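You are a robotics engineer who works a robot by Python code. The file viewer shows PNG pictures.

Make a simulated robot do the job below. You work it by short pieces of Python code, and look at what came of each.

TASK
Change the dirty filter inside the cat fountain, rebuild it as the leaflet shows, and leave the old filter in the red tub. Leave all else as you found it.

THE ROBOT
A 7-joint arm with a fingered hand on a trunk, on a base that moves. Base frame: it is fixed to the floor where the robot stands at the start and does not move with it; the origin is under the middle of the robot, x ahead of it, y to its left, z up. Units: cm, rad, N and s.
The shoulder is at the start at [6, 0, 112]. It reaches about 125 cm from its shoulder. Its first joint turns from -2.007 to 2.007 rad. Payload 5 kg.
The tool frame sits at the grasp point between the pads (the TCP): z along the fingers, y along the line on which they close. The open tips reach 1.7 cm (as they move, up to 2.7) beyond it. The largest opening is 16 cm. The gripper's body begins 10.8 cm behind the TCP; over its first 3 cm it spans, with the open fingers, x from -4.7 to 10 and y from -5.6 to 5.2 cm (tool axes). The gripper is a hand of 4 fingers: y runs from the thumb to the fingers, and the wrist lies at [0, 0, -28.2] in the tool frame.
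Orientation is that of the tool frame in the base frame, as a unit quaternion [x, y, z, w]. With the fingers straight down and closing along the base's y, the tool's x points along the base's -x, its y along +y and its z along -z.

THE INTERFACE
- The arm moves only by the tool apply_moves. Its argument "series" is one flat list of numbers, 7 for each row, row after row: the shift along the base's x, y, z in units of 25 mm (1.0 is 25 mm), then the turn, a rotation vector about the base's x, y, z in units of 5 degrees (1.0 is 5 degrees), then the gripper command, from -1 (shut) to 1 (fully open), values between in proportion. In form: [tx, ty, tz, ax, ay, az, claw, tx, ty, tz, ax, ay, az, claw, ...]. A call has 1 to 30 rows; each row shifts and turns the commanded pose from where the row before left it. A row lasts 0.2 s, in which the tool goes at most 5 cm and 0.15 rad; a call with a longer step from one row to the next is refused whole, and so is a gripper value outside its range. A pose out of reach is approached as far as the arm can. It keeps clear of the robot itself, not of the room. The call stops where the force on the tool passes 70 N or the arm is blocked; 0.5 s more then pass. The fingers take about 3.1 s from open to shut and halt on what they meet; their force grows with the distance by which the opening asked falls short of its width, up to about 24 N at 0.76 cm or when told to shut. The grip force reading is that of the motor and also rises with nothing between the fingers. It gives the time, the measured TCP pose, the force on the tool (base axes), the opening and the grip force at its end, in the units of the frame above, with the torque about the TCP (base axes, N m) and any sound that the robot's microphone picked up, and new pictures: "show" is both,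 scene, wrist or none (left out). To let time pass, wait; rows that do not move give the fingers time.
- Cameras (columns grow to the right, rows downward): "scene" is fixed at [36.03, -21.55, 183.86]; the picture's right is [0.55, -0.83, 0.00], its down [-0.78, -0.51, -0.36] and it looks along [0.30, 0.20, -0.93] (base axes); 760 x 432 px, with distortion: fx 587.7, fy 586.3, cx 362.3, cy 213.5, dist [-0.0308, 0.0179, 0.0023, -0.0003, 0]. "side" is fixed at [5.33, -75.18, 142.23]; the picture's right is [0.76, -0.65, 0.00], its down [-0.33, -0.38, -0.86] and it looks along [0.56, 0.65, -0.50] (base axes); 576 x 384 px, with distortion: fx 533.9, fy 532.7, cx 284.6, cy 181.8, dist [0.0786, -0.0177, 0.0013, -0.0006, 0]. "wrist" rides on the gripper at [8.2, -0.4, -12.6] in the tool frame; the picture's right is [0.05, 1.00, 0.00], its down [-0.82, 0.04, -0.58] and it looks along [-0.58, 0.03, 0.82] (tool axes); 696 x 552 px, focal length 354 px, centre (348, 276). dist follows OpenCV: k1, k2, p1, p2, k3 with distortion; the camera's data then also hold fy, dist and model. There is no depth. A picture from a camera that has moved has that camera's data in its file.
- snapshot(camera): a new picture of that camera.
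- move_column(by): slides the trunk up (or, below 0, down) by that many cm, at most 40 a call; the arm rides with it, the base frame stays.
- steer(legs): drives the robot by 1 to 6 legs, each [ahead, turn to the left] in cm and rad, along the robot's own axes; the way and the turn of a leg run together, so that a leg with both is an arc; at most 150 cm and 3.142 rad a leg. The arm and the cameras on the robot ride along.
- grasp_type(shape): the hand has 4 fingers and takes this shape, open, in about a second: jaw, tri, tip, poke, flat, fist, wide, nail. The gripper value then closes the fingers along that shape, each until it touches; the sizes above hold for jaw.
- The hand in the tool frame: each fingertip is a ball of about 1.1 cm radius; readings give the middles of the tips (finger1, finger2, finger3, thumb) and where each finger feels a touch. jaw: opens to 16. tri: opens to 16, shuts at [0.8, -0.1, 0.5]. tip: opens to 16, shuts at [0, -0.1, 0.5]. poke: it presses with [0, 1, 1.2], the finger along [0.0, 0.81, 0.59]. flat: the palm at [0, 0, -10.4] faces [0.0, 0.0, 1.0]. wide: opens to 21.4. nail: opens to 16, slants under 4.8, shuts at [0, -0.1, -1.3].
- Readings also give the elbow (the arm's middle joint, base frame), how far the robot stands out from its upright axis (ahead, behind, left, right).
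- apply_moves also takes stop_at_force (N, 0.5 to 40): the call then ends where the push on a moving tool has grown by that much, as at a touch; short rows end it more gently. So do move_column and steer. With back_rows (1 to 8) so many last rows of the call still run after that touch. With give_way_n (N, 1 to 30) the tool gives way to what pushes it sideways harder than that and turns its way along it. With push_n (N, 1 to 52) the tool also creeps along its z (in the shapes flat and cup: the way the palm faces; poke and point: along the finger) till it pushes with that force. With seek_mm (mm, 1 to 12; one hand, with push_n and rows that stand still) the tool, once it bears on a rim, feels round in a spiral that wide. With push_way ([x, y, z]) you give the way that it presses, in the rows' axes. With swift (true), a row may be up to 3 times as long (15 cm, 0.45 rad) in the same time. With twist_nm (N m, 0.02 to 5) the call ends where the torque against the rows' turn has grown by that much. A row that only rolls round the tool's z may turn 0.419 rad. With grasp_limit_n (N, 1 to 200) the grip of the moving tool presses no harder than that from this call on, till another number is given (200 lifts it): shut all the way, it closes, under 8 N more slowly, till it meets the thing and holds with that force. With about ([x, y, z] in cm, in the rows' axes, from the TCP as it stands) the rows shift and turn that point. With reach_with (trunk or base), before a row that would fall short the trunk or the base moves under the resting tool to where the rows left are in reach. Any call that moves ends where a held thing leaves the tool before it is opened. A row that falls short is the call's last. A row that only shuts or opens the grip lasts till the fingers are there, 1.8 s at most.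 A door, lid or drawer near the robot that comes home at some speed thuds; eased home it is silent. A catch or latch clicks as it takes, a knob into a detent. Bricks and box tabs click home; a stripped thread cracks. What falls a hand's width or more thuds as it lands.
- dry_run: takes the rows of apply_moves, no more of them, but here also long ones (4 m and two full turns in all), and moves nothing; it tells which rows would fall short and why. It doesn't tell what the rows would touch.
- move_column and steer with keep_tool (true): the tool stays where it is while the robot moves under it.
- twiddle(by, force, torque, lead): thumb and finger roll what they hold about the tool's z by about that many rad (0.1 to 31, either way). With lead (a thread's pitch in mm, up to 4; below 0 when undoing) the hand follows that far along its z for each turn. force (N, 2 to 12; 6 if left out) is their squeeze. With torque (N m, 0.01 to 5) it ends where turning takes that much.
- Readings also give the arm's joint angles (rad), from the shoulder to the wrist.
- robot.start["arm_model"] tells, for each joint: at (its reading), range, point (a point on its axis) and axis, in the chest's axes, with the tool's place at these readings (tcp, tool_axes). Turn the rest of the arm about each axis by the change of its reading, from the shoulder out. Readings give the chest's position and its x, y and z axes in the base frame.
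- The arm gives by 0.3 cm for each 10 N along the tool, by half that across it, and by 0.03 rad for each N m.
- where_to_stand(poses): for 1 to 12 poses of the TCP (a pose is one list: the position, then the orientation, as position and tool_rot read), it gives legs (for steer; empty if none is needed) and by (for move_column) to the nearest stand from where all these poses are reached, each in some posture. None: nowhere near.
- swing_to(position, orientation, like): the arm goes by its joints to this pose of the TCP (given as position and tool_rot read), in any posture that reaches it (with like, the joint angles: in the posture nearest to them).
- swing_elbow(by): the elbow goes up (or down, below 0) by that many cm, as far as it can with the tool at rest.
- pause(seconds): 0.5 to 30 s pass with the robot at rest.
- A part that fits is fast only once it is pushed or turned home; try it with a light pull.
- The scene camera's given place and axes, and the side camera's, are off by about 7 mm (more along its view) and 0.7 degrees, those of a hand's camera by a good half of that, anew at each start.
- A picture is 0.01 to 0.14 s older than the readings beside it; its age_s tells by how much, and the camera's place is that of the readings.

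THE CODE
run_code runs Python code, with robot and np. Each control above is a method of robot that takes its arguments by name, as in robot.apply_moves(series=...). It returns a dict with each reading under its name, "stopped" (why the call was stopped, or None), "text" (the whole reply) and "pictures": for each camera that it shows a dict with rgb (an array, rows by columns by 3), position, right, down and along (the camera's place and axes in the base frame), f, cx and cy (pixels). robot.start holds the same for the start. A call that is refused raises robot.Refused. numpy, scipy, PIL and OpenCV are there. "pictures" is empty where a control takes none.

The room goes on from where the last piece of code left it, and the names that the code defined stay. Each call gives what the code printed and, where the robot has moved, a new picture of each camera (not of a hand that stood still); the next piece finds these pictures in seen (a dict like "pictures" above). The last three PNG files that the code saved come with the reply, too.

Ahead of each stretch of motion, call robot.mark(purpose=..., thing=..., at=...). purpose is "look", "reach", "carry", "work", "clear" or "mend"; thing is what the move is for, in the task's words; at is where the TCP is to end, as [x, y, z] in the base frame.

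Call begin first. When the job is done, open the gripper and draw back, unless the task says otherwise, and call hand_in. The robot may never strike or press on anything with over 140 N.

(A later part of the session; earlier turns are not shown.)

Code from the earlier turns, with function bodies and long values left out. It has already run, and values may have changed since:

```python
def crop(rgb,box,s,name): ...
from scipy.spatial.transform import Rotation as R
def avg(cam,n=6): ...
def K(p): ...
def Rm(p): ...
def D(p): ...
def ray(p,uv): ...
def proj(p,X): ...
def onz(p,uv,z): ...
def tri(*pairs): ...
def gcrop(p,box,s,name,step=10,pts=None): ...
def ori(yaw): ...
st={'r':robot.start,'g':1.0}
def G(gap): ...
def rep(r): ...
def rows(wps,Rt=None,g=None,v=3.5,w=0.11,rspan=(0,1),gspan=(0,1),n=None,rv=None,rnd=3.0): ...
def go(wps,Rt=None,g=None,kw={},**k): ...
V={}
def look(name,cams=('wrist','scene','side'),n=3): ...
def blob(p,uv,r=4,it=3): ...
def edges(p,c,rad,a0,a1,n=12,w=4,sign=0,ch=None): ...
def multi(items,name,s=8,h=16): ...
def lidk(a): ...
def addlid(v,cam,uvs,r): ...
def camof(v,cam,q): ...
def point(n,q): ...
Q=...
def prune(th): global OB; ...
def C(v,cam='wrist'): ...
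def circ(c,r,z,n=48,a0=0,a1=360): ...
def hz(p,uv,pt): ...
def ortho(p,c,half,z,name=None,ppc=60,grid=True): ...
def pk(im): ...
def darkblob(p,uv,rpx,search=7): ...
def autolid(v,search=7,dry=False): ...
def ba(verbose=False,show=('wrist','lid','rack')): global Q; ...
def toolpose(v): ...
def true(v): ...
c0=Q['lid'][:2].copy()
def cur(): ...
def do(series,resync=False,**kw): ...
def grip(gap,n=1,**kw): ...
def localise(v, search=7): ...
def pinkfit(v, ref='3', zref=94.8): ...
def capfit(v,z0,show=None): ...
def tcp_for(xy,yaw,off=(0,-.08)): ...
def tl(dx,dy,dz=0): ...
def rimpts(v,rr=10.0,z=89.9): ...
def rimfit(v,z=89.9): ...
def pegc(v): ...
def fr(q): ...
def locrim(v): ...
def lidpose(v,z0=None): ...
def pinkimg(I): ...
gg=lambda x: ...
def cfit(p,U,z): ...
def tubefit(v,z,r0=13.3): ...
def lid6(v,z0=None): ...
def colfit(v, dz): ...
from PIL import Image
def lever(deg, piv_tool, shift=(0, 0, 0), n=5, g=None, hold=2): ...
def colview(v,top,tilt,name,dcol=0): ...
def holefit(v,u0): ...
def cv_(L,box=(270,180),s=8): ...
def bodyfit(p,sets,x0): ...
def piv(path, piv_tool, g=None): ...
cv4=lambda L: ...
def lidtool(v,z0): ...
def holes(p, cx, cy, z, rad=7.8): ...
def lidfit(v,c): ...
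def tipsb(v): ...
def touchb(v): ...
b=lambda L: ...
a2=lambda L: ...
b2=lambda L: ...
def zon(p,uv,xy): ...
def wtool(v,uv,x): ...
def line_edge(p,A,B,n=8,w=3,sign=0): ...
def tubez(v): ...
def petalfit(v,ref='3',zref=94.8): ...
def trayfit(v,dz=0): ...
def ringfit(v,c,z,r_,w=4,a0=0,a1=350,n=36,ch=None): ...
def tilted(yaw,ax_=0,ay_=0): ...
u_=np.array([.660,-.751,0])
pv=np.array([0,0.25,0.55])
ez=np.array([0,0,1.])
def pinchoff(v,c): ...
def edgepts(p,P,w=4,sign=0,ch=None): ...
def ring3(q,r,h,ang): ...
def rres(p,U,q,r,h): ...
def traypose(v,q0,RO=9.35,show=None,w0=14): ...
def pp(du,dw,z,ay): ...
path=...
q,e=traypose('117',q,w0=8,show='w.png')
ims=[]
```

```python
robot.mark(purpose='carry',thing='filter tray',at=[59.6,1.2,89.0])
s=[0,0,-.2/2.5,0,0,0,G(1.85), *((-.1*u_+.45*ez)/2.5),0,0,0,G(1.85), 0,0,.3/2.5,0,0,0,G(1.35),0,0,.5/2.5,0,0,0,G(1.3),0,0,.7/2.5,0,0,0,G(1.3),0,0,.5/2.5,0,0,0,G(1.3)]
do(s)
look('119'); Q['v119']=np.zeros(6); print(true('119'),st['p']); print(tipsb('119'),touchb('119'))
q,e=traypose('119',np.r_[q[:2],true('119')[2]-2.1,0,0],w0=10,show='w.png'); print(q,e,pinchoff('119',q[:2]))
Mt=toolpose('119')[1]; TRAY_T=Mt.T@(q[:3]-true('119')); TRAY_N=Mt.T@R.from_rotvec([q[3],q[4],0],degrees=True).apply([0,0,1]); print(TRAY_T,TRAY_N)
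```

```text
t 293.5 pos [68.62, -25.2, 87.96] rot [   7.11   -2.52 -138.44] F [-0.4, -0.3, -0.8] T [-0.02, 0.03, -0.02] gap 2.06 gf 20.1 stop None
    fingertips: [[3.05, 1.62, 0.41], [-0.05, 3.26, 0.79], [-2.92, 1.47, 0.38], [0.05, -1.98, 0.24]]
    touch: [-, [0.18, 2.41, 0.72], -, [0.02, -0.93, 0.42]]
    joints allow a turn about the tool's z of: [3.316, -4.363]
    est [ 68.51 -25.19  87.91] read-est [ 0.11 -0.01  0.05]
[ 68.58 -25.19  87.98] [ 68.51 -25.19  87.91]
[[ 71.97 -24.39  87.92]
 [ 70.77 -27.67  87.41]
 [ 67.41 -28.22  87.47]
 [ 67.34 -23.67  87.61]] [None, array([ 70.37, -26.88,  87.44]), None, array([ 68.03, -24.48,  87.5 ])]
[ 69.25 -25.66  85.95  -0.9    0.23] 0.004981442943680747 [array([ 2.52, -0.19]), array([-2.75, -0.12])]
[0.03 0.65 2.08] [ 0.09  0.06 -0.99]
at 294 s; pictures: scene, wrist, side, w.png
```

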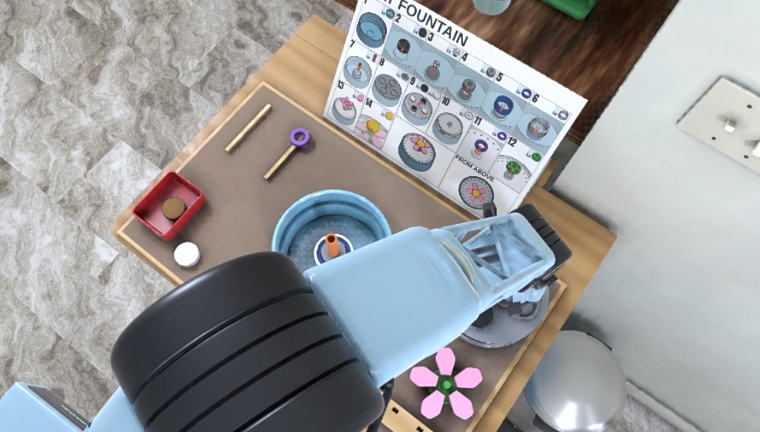

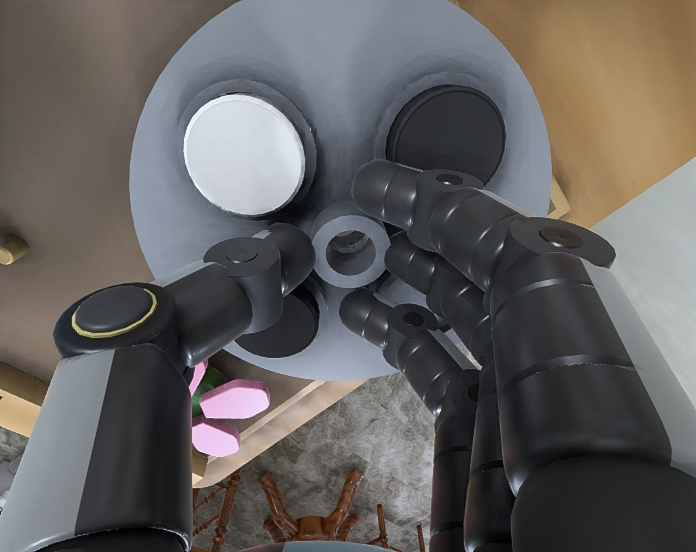

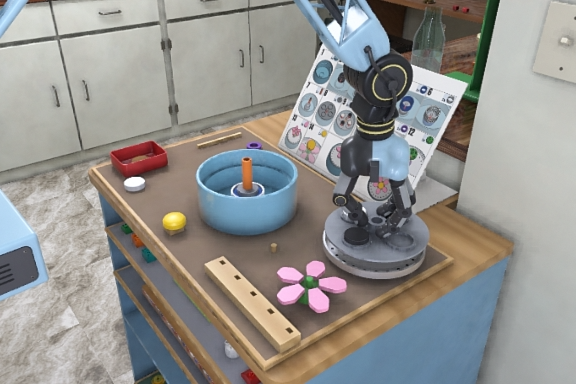

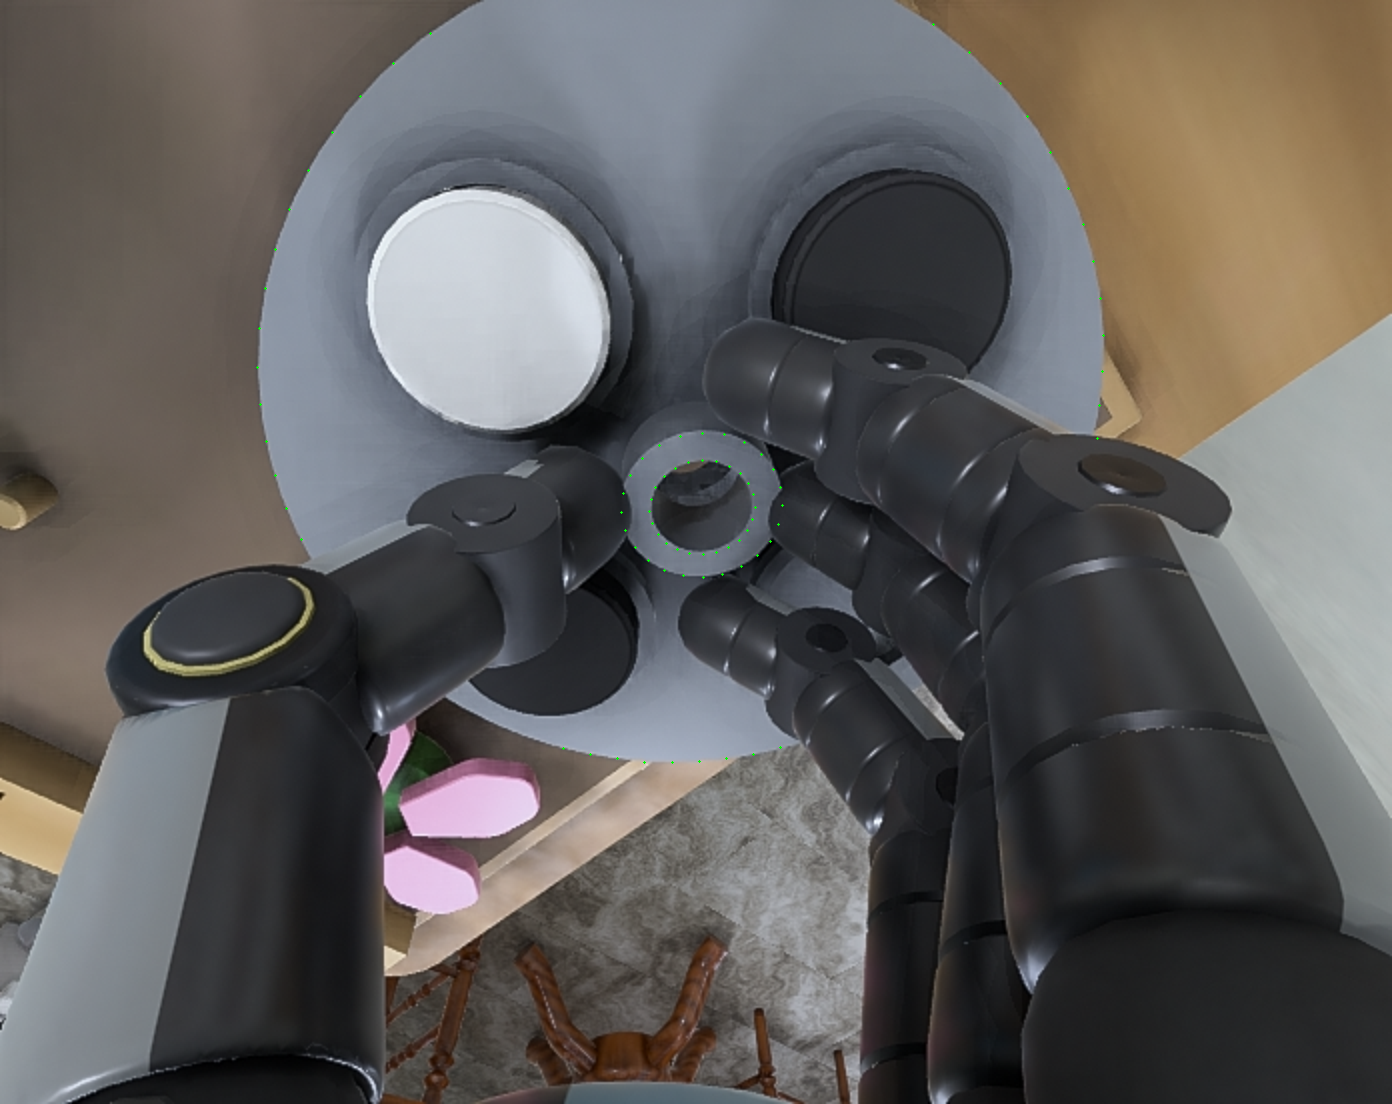

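```python
st['p']=true('119'); st['R']=R.from_matrix(toolpose('119')[1])
Rn=R.from_rotvec([-q[3],-q[4],0],degrees=True)*st['R']
Ptgt=np.array([59.90,0.73,93.75])-Rn.apply(TRAY_T); print(Ptgt)
go([(st['p'][0],st['p'][1],93.5),(65.5,-15.5,97.0),(Ptgt[0],Ptgt[1],97.0),Ptgt],Rn,None,v=2.6,rnd=3)
look('120'); Q['v120']=np.zeros(6); print(true('120'),st['p'])
q,e=traypose('120',np.r_[true('120')+toolpose('120')[1]@TRAY_T,0,0],w0=8,show='w.png'); print(q,e,toolpose('120')[1].T@(q[:3]-true('120')))
p=C('120'); gcrop(p,(305,205,395,295),11,'a.png',step=10,pts=np.r_[proj(p,circ(c0,.84,92.72,49)),proj(p,circ(c0,.63,92.72,49))])
p=C('120','side'); gcrop(p,(185,115,310,215),9,'b.png',step=10,pts=proj(p,ring3(q,9.35,0,np.arange(0,360,10))))
```

```text
[59.23  1.16 95.78]
t 297.5 pos [59.36, 1.17, 95.73] rot [   7.71   -1.78 -138.68] F [-0.1, -0.9, -2.3] T [-0.01, 0.0, 0.02] gap 1.82 gf 15.8 stop None
    fingertips: [[2.97, 1.31, 0.38], [0.0, 3.31, 0.84], [-2.97, 1.15, 0.34], [-0.03, -1.77, 0.29]]
    touch: [-, [0.18, 2.46, 0.81], -, [0.01, -0.8, 0.43]]
    joints allow a turn about the tool's z of: [3.142, -4.887]
    est [59.23  1.16 95.78] read-est [ 0.13  0.01 -0.05]
[59.27  1.11 95.69] [59.23  1.16 95.78]
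[60.04  0.63 93.64  0.56  0.71] 0.006438498202465226 [0.08 0.75 2.11]
at 298 s; pictures: scene, wrist, side, w.png, a.png, b.png
```

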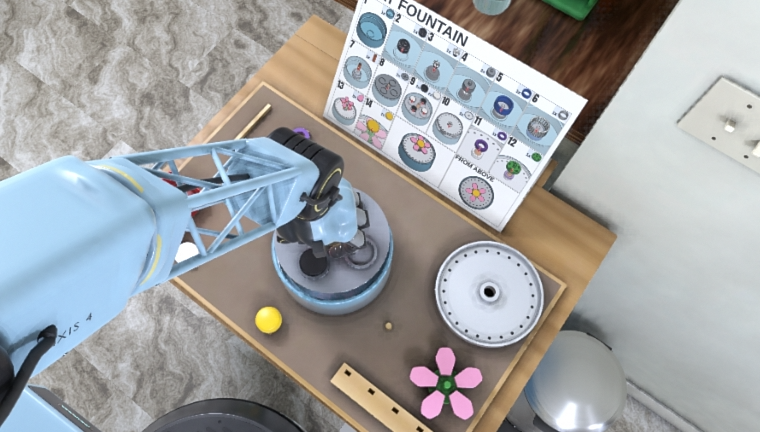

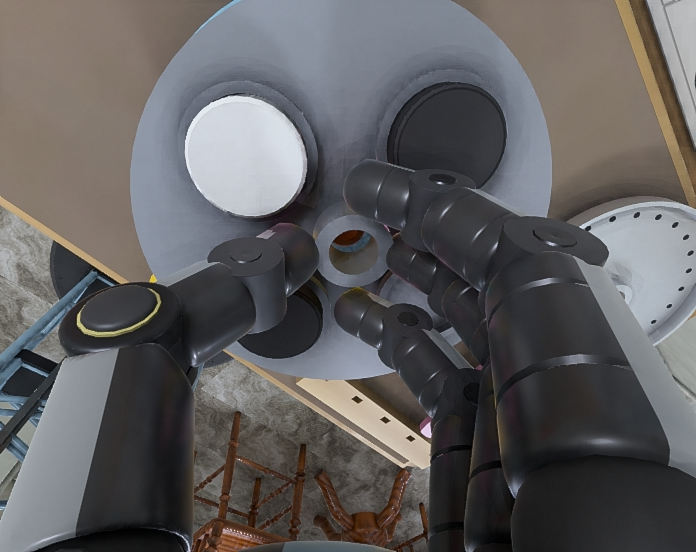

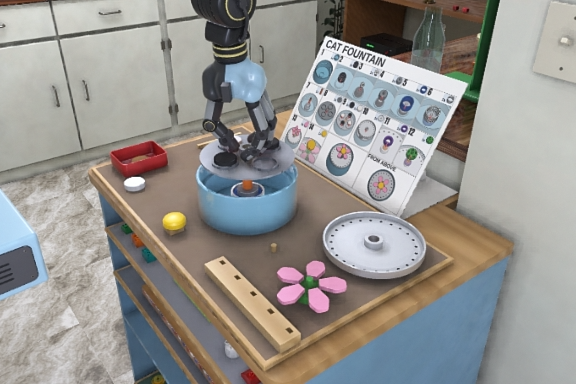

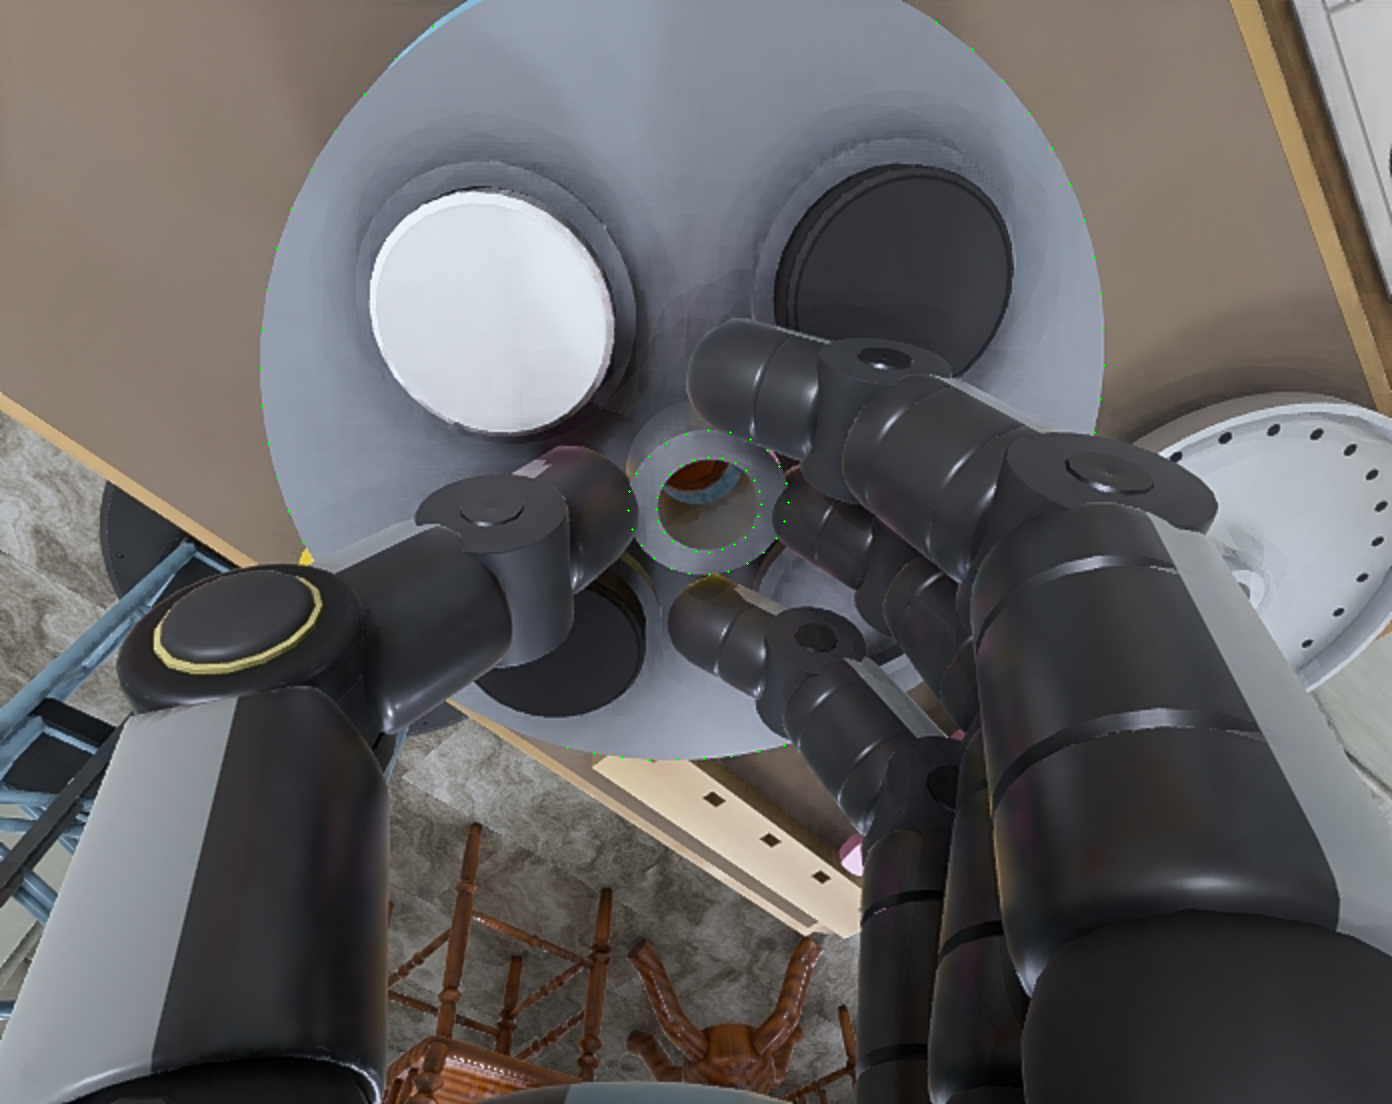

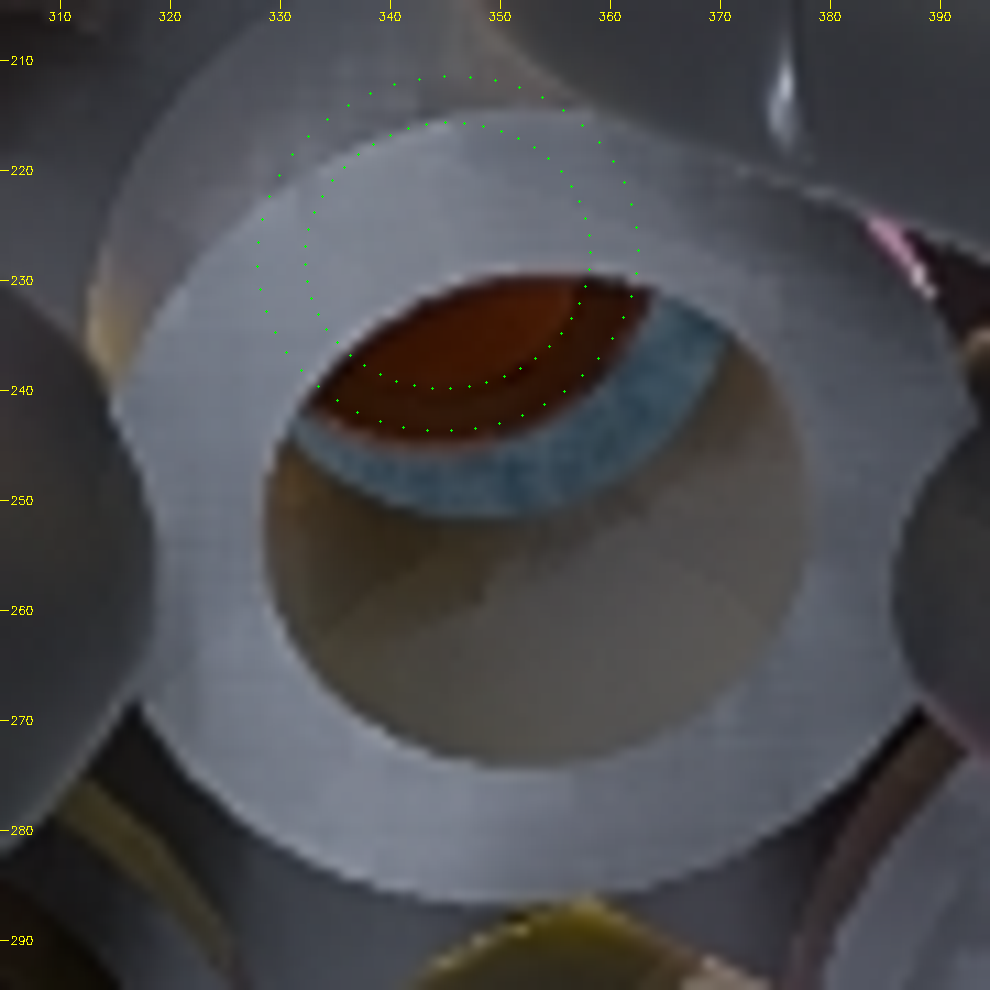

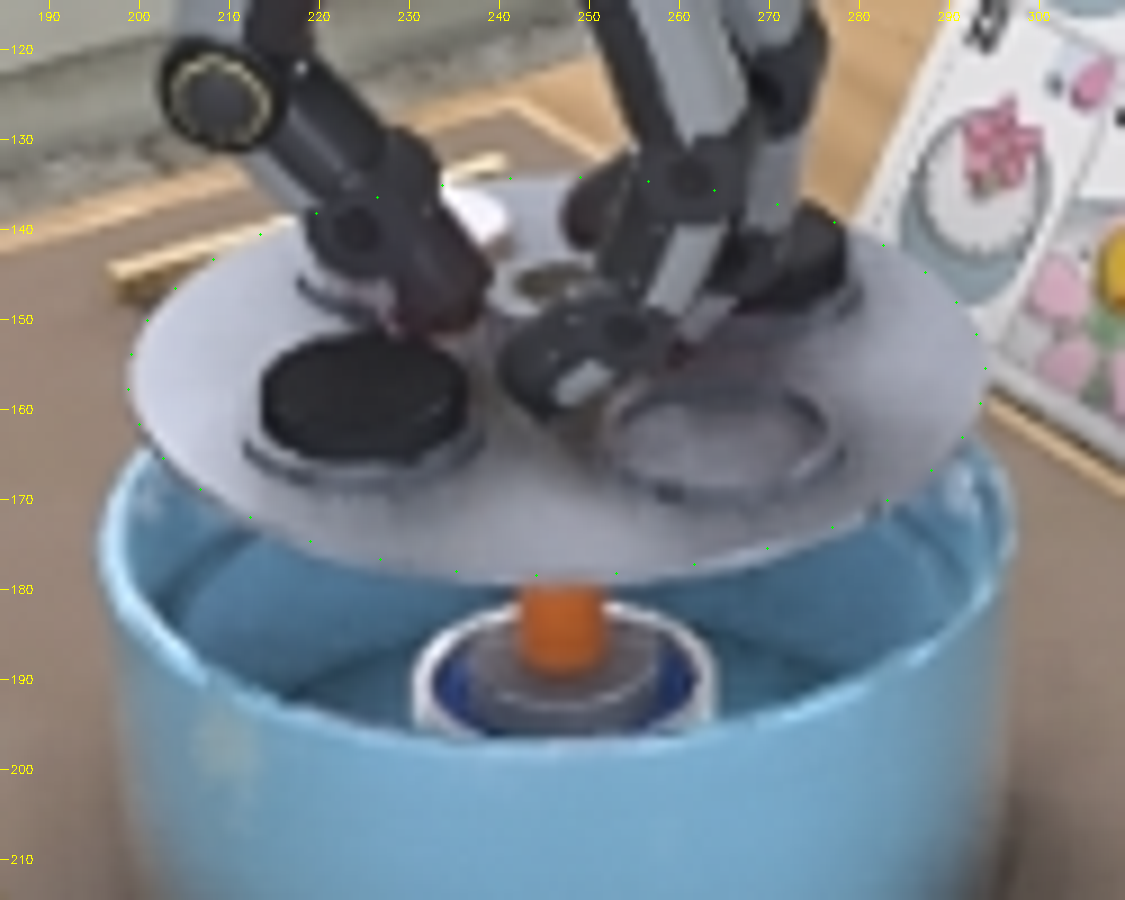

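```python
st['p']=true('120'); st['R']=R.from_matrix(toolpose('120')[1]); TRAY_T=toolpose('120')[1].T@(q[:3]-true('120'))
Rn=R.from_rotvec([-.4,-.5,0],degrees=True)*st['R']
path=[(np.array([59.9,.72,93.5]),Rn)]+[(np.array([59.9,.72,93.5-.25*k]),Rn) for k in range(1,8)]
do(piv(path,TRAY_T),stop_at_force=2.0)
look('121'); Q['v121']=np.zeros(6); print(true('121'),st['p'])
q,e=traypose('121',np.r_[true('121')+toolpose('121')[1]@TRAY_T,0,0],w0=8); print(q,e,toolpose('121')[1].T@(q[:3]-true('121')))
p=C('121'); gcrop(p,(305,205,395,295),11,'a.png',step=10,pts=np.r_[proj(p,circ(c0,.84,92.72,49)),proj(p,circ(c0,.63,92.72,49))])
```

```text
t 299.5 pos [59.12, 1.17, 93.62] rot [   7.86   -2.52 -138.52] F [-0.3, 0.0, -1.1] T [0.02, -0.01, 0.01] gap 1.81 gf 16.0 stop None
    fingertips: [[2.97, 1.31, 0.38], [0.0, 3.31, 0.84], [-2.97, 1.15, 0.34], [-0.03, -1.77, 0.29]]
    touch: [-, [0.23, 2.55, 0.79], -, [0.01, -0.77, 0.43]]
    joints allow a turn about the tool's z of: [3.142, -4.887]
    est [59.11  1.22 93.79] read-est [ 0.01 -0.05 -0.17]
[59.13  1.21 93.63] [59.11  1.22 93.79]
[59.95  0.74 91.6  -0.11  0.76] 0.013981145678870988 [0.13 0.75 2.11]
at 300 s; pictures: scene, wrist, side, a.png
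```

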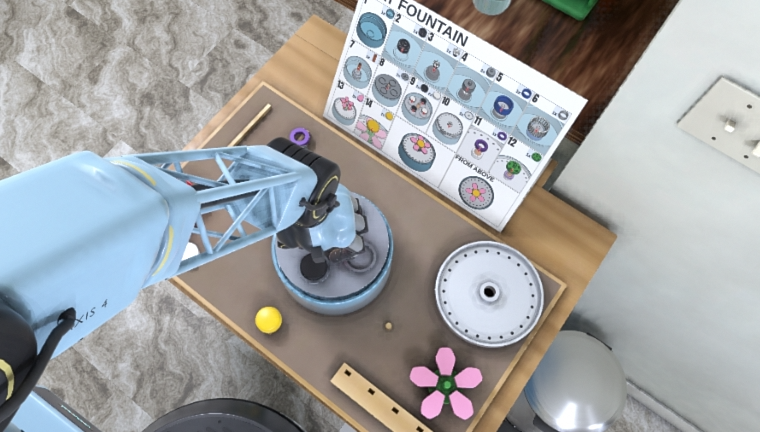

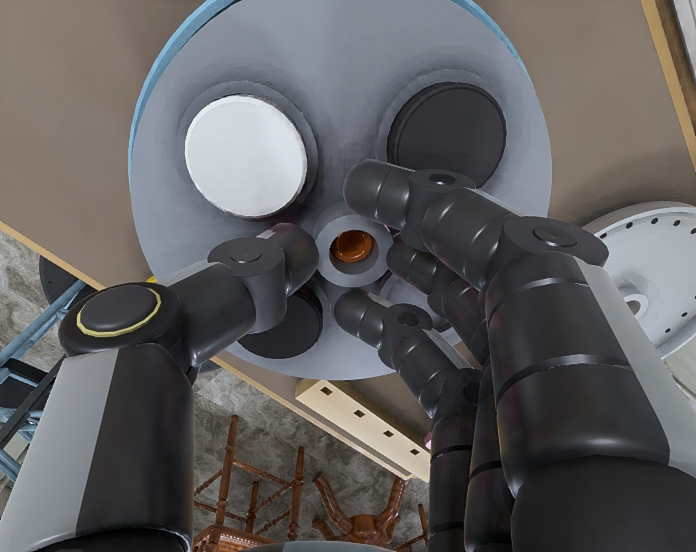

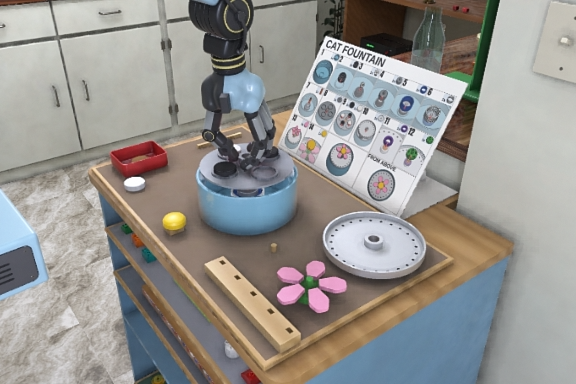

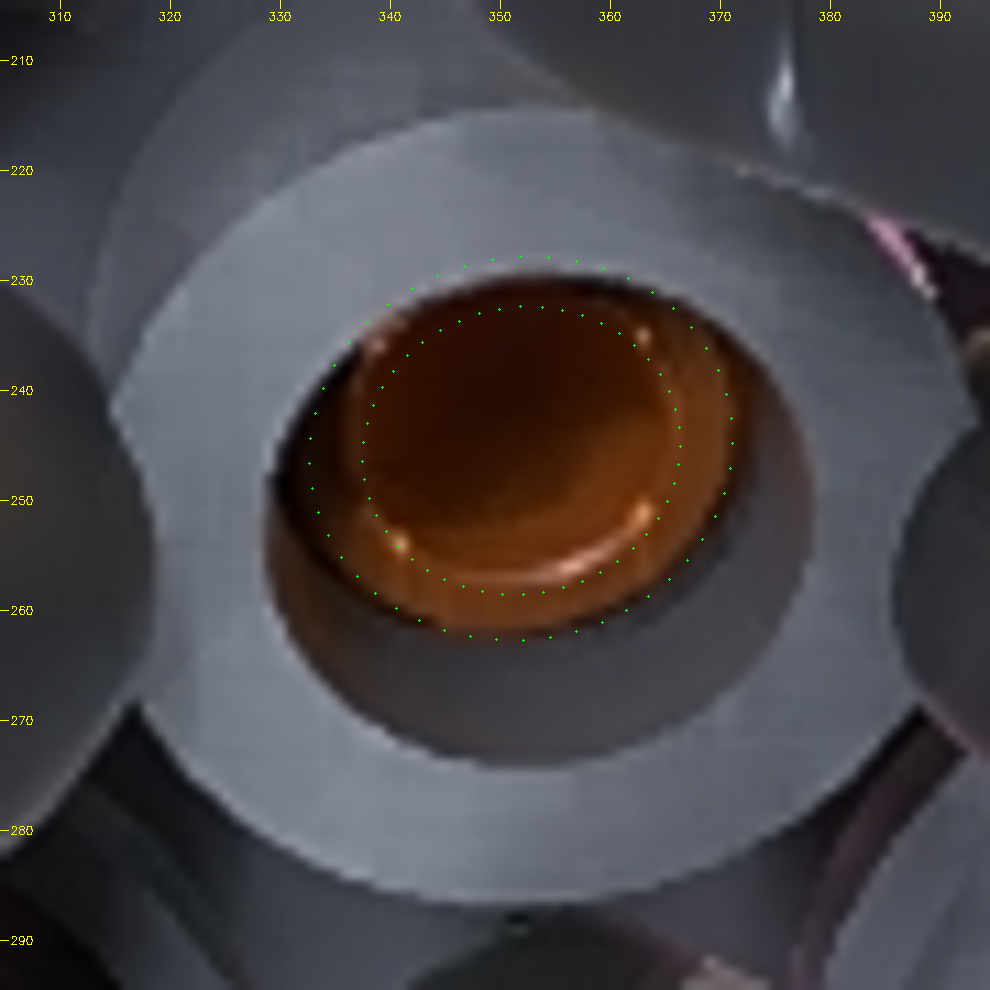

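```python
s=[-.03/2.5,0,-.3/2.5,0,0,0,st['g']]+[0,0,-.45/2.5,0,0,0,st['g']]*9+[0,0,-.17/2.5,0,0,0,st['g']]*6
do(s,stop_at_force=2.5)
look('122'); print(locrim('122'),st['p'])
q,e=traypose('122',np.r_[true('122')+toolpose('122')[1]@TRAY_T,0,0],w0=5,show='w.png'); print(q,e,toolpose('122')[1].T@(q[:3]-true('122')))
print(tipsb('122'),touchb('122'))
```

```text
t 303.1 pos [59.18, 1.32, 88.95] rot [   7.86   -2.37 -138.52] F [0.4, 0.1, -1.1] T [0.01, 0.06, -0.01] gap 1.78 gf 15.4 stop stopped in row 15: the force on the tool changed by as much as was asked; the commanded pose now lies on the row's line, as far along as the tool got
    fingertips: [[3.05, 1.27, 0.33], [0.0, 3.21, 0.79], [-3.08, 1.07, 0.36], [0.11, -1.94, 0.39]]
    touch: [-, [0.23, 2.44, 0.74], -, [0.0, -0.81, 0.38]]
    joints allow a turn about the tool's z of: [3.142, -4.887]
    stopped in row 15: the force on the tool changed by as much as was asked; the commanded pose now lies on the row's line, as far along as the tool got
    est [59.18  1.32 88.95] read-est [0. 0. 0.]
[59.13  1.21 88.96] [59.18  1.32 88.95]
[60.04  0.78 86.93 -0.17  2.05] 0.007763275422320248 [0.22 0.78 2.11]
[[62.28  2.27 88.98]
 [61.32 -1.2  88.39]
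 [57.57 -1.62 88.4 ]
 [57.98  2.74 88.45]] [None, array([60.98, -0.47, 88.41]), None, array([58.64,  1.82, 88.52])]
at 303 s; pictures: scene, wrist, side, w.png
```

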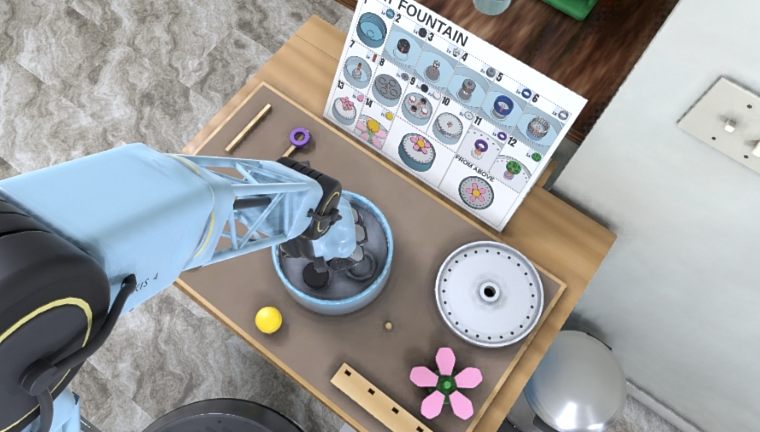

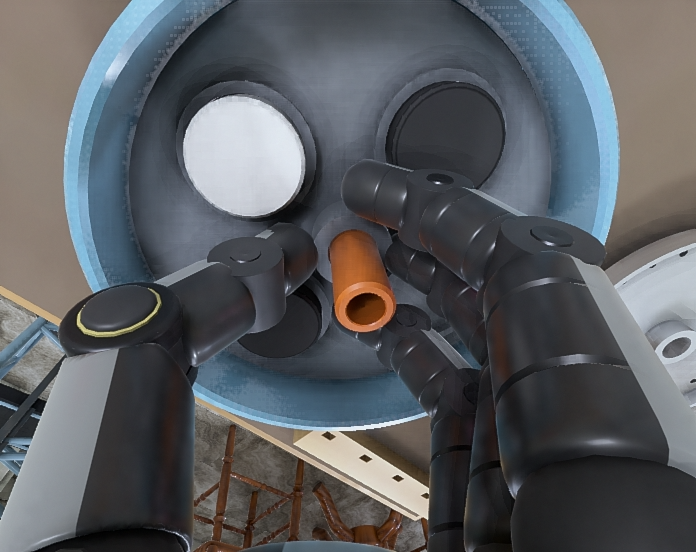

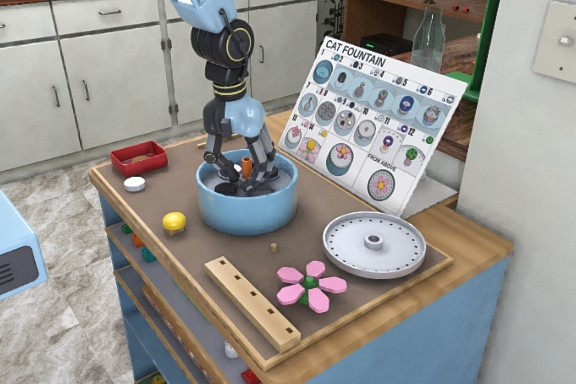

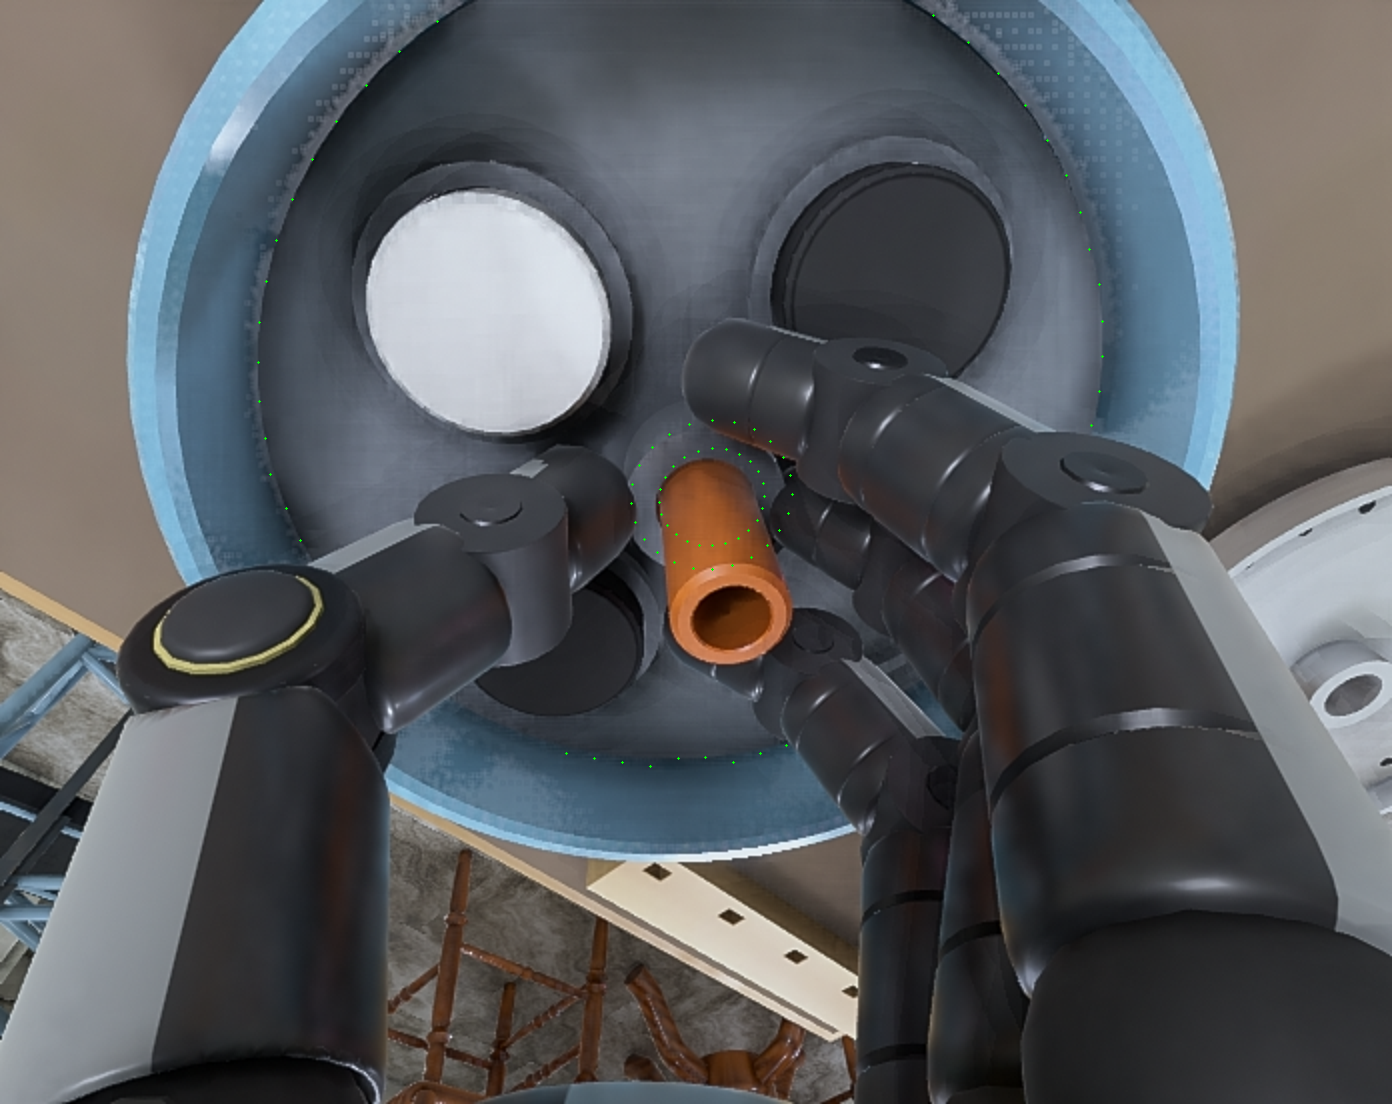

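```python
robot.mark(purpose='clear',thing='filter tray',at=[59.6,0.8,91.0])
P0=st['p']+st['R'].apply(pv); R0=st['R']
def tl(a): return R.from_rotvec(a*R0.apply([0,1,0]),degrees=True)*R0
print((tl(2)*R0.inv()).apply(R0.apply([3,0,0]))-R0.apply([3,0,0]))
do(piv([(P0+.18*u_-.12*ez,tl(.3))],pv,[G(1.9)]))
print('Fu',np.array(st['r']['wrist_force'])@u_)
```

```text
[-0.01 -0.    0.1 ]
t 303.8 pos [59.21, 1.08, 88.91] rot [   8.45   -2.37 -138.65] F [-0.9, 2.6, 2.3] T [0.03, 0.1, -0.02] gap 1.96 gf 0.0 stop None
    fingertips: [[3.02, 1.35, 0.37], [0.0, 3.47, 0.75], [-3.08, 1.07, 0.36], [0.02, -1.95, 0.46]]
    touch: [-, [0.3, 2.43, 0.79], -, [-0.28, -1.54, 0.95]]
    joints allow a turn about the tool's z of: [3.142, -4.887]
    est [59.3   1.18 88.83] read-est [-0.09 -0.1   0.08]
Fu -2.5466
at 304 s; pictures: scene, wrist, side
```

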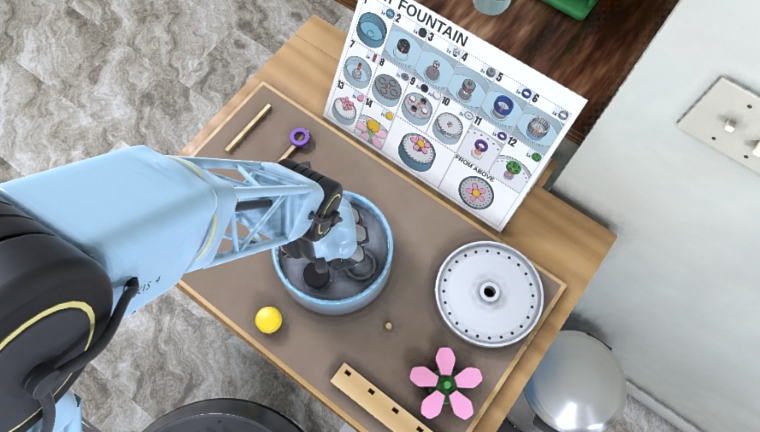

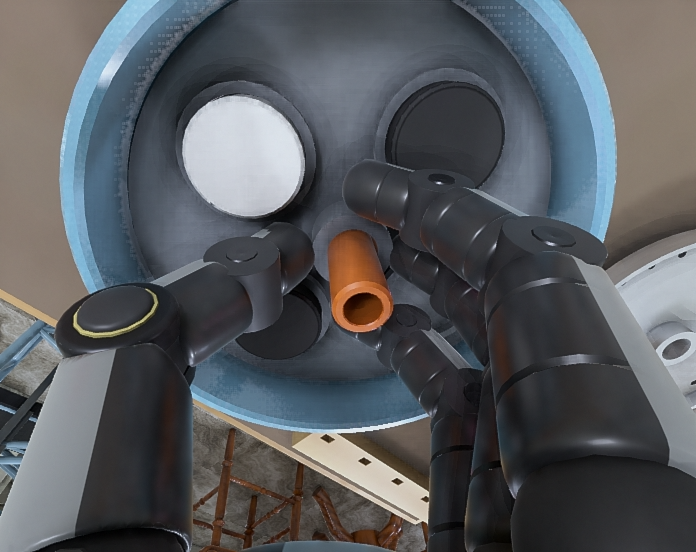

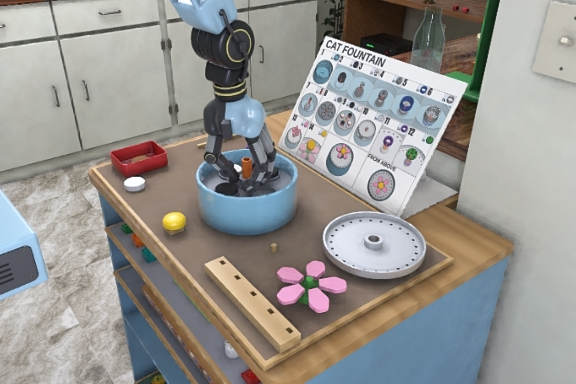

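```python
NP=np.array([45.96,23.45]); R1=ori(-138.7)
off=R1.apply([0.5,0.05,0]); PN=np.r_[NP-off[:2],92.5]
s1=[*((-.14*u_+.2*ez)/2.5),0,0,0,G(2.25),0,0,.5/2.5,0,0,0,G(2.4),0,0,.9/2.5,0,0,0,G(2.9)]
sv=dict(st); st['p']=st['p']-.14*u_+1.6*ez; st['g']=G(2.9)
s2=rows([(st['p'][0]+.2,st['p'][1]-.2,97.5),(51,14.5,96),PN],R1,G(9),v=3.8,rnd=2.2,rspan=(.3,.9),gspan=(.25,1))
st.update(sv); print(len(s1+s2)//7)
robot.mark(purpose='reach',thing='new filter',at=[float(PN[0]),float(PN[1]),83.15])
do(s1+s2)
rep(robot.grasp_type(shape='tri')); st['g']=1
look('123'); print(locrim('123'),st['p'])
Image.fromarray(V['123']['wrist']['rgb']).resize((1392,1104),Image.BICUBIC).save('w.png')
gcrop(C('123','scene'),(265,180,400,315),7,'a.png',step=0)
```

```text
15
t 307.3 pos [45.52, 23.07, 92.58] rot [   0.15   -0.15 -138.78] F [0.7, 0.5, -0.1] T [0.0, -0.03, -0.02] gap 8.29 gf 0.2 stop None
    fingertips: [[3.0, 5.19, 0.62], [0.03, 5.37, 0.68], [-2.94, 5.19, 0.7], [-0.05, -5.33, 0.39]]
    joints allow a turn about the tool's z of: [2.793, -5.411]
    est [45.55 23.16 92.5 ] read-est [-0.03 -0.09  0.08]
t 308.3 pos [45.55, 23.06, 92.58] rot [   0.15    0.   -138.78] F [0.0, 0.3, 0.7] T [0.05, 0.01, -0.02] gap 15.94 gf 0.1 stop None
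    fingertips: [[3.03, 9.0, 0.7], [0.0, 8.89, 0.63], [-2.99, 11.78, -0.86], [-0.07, -9.03, 0.5]]
few rim points 0
[45.45 23.13 92.63] [45.55 23.16 92.5 ]
at 308 s; pictures: scene, wrist, side, w.png, a.png
```

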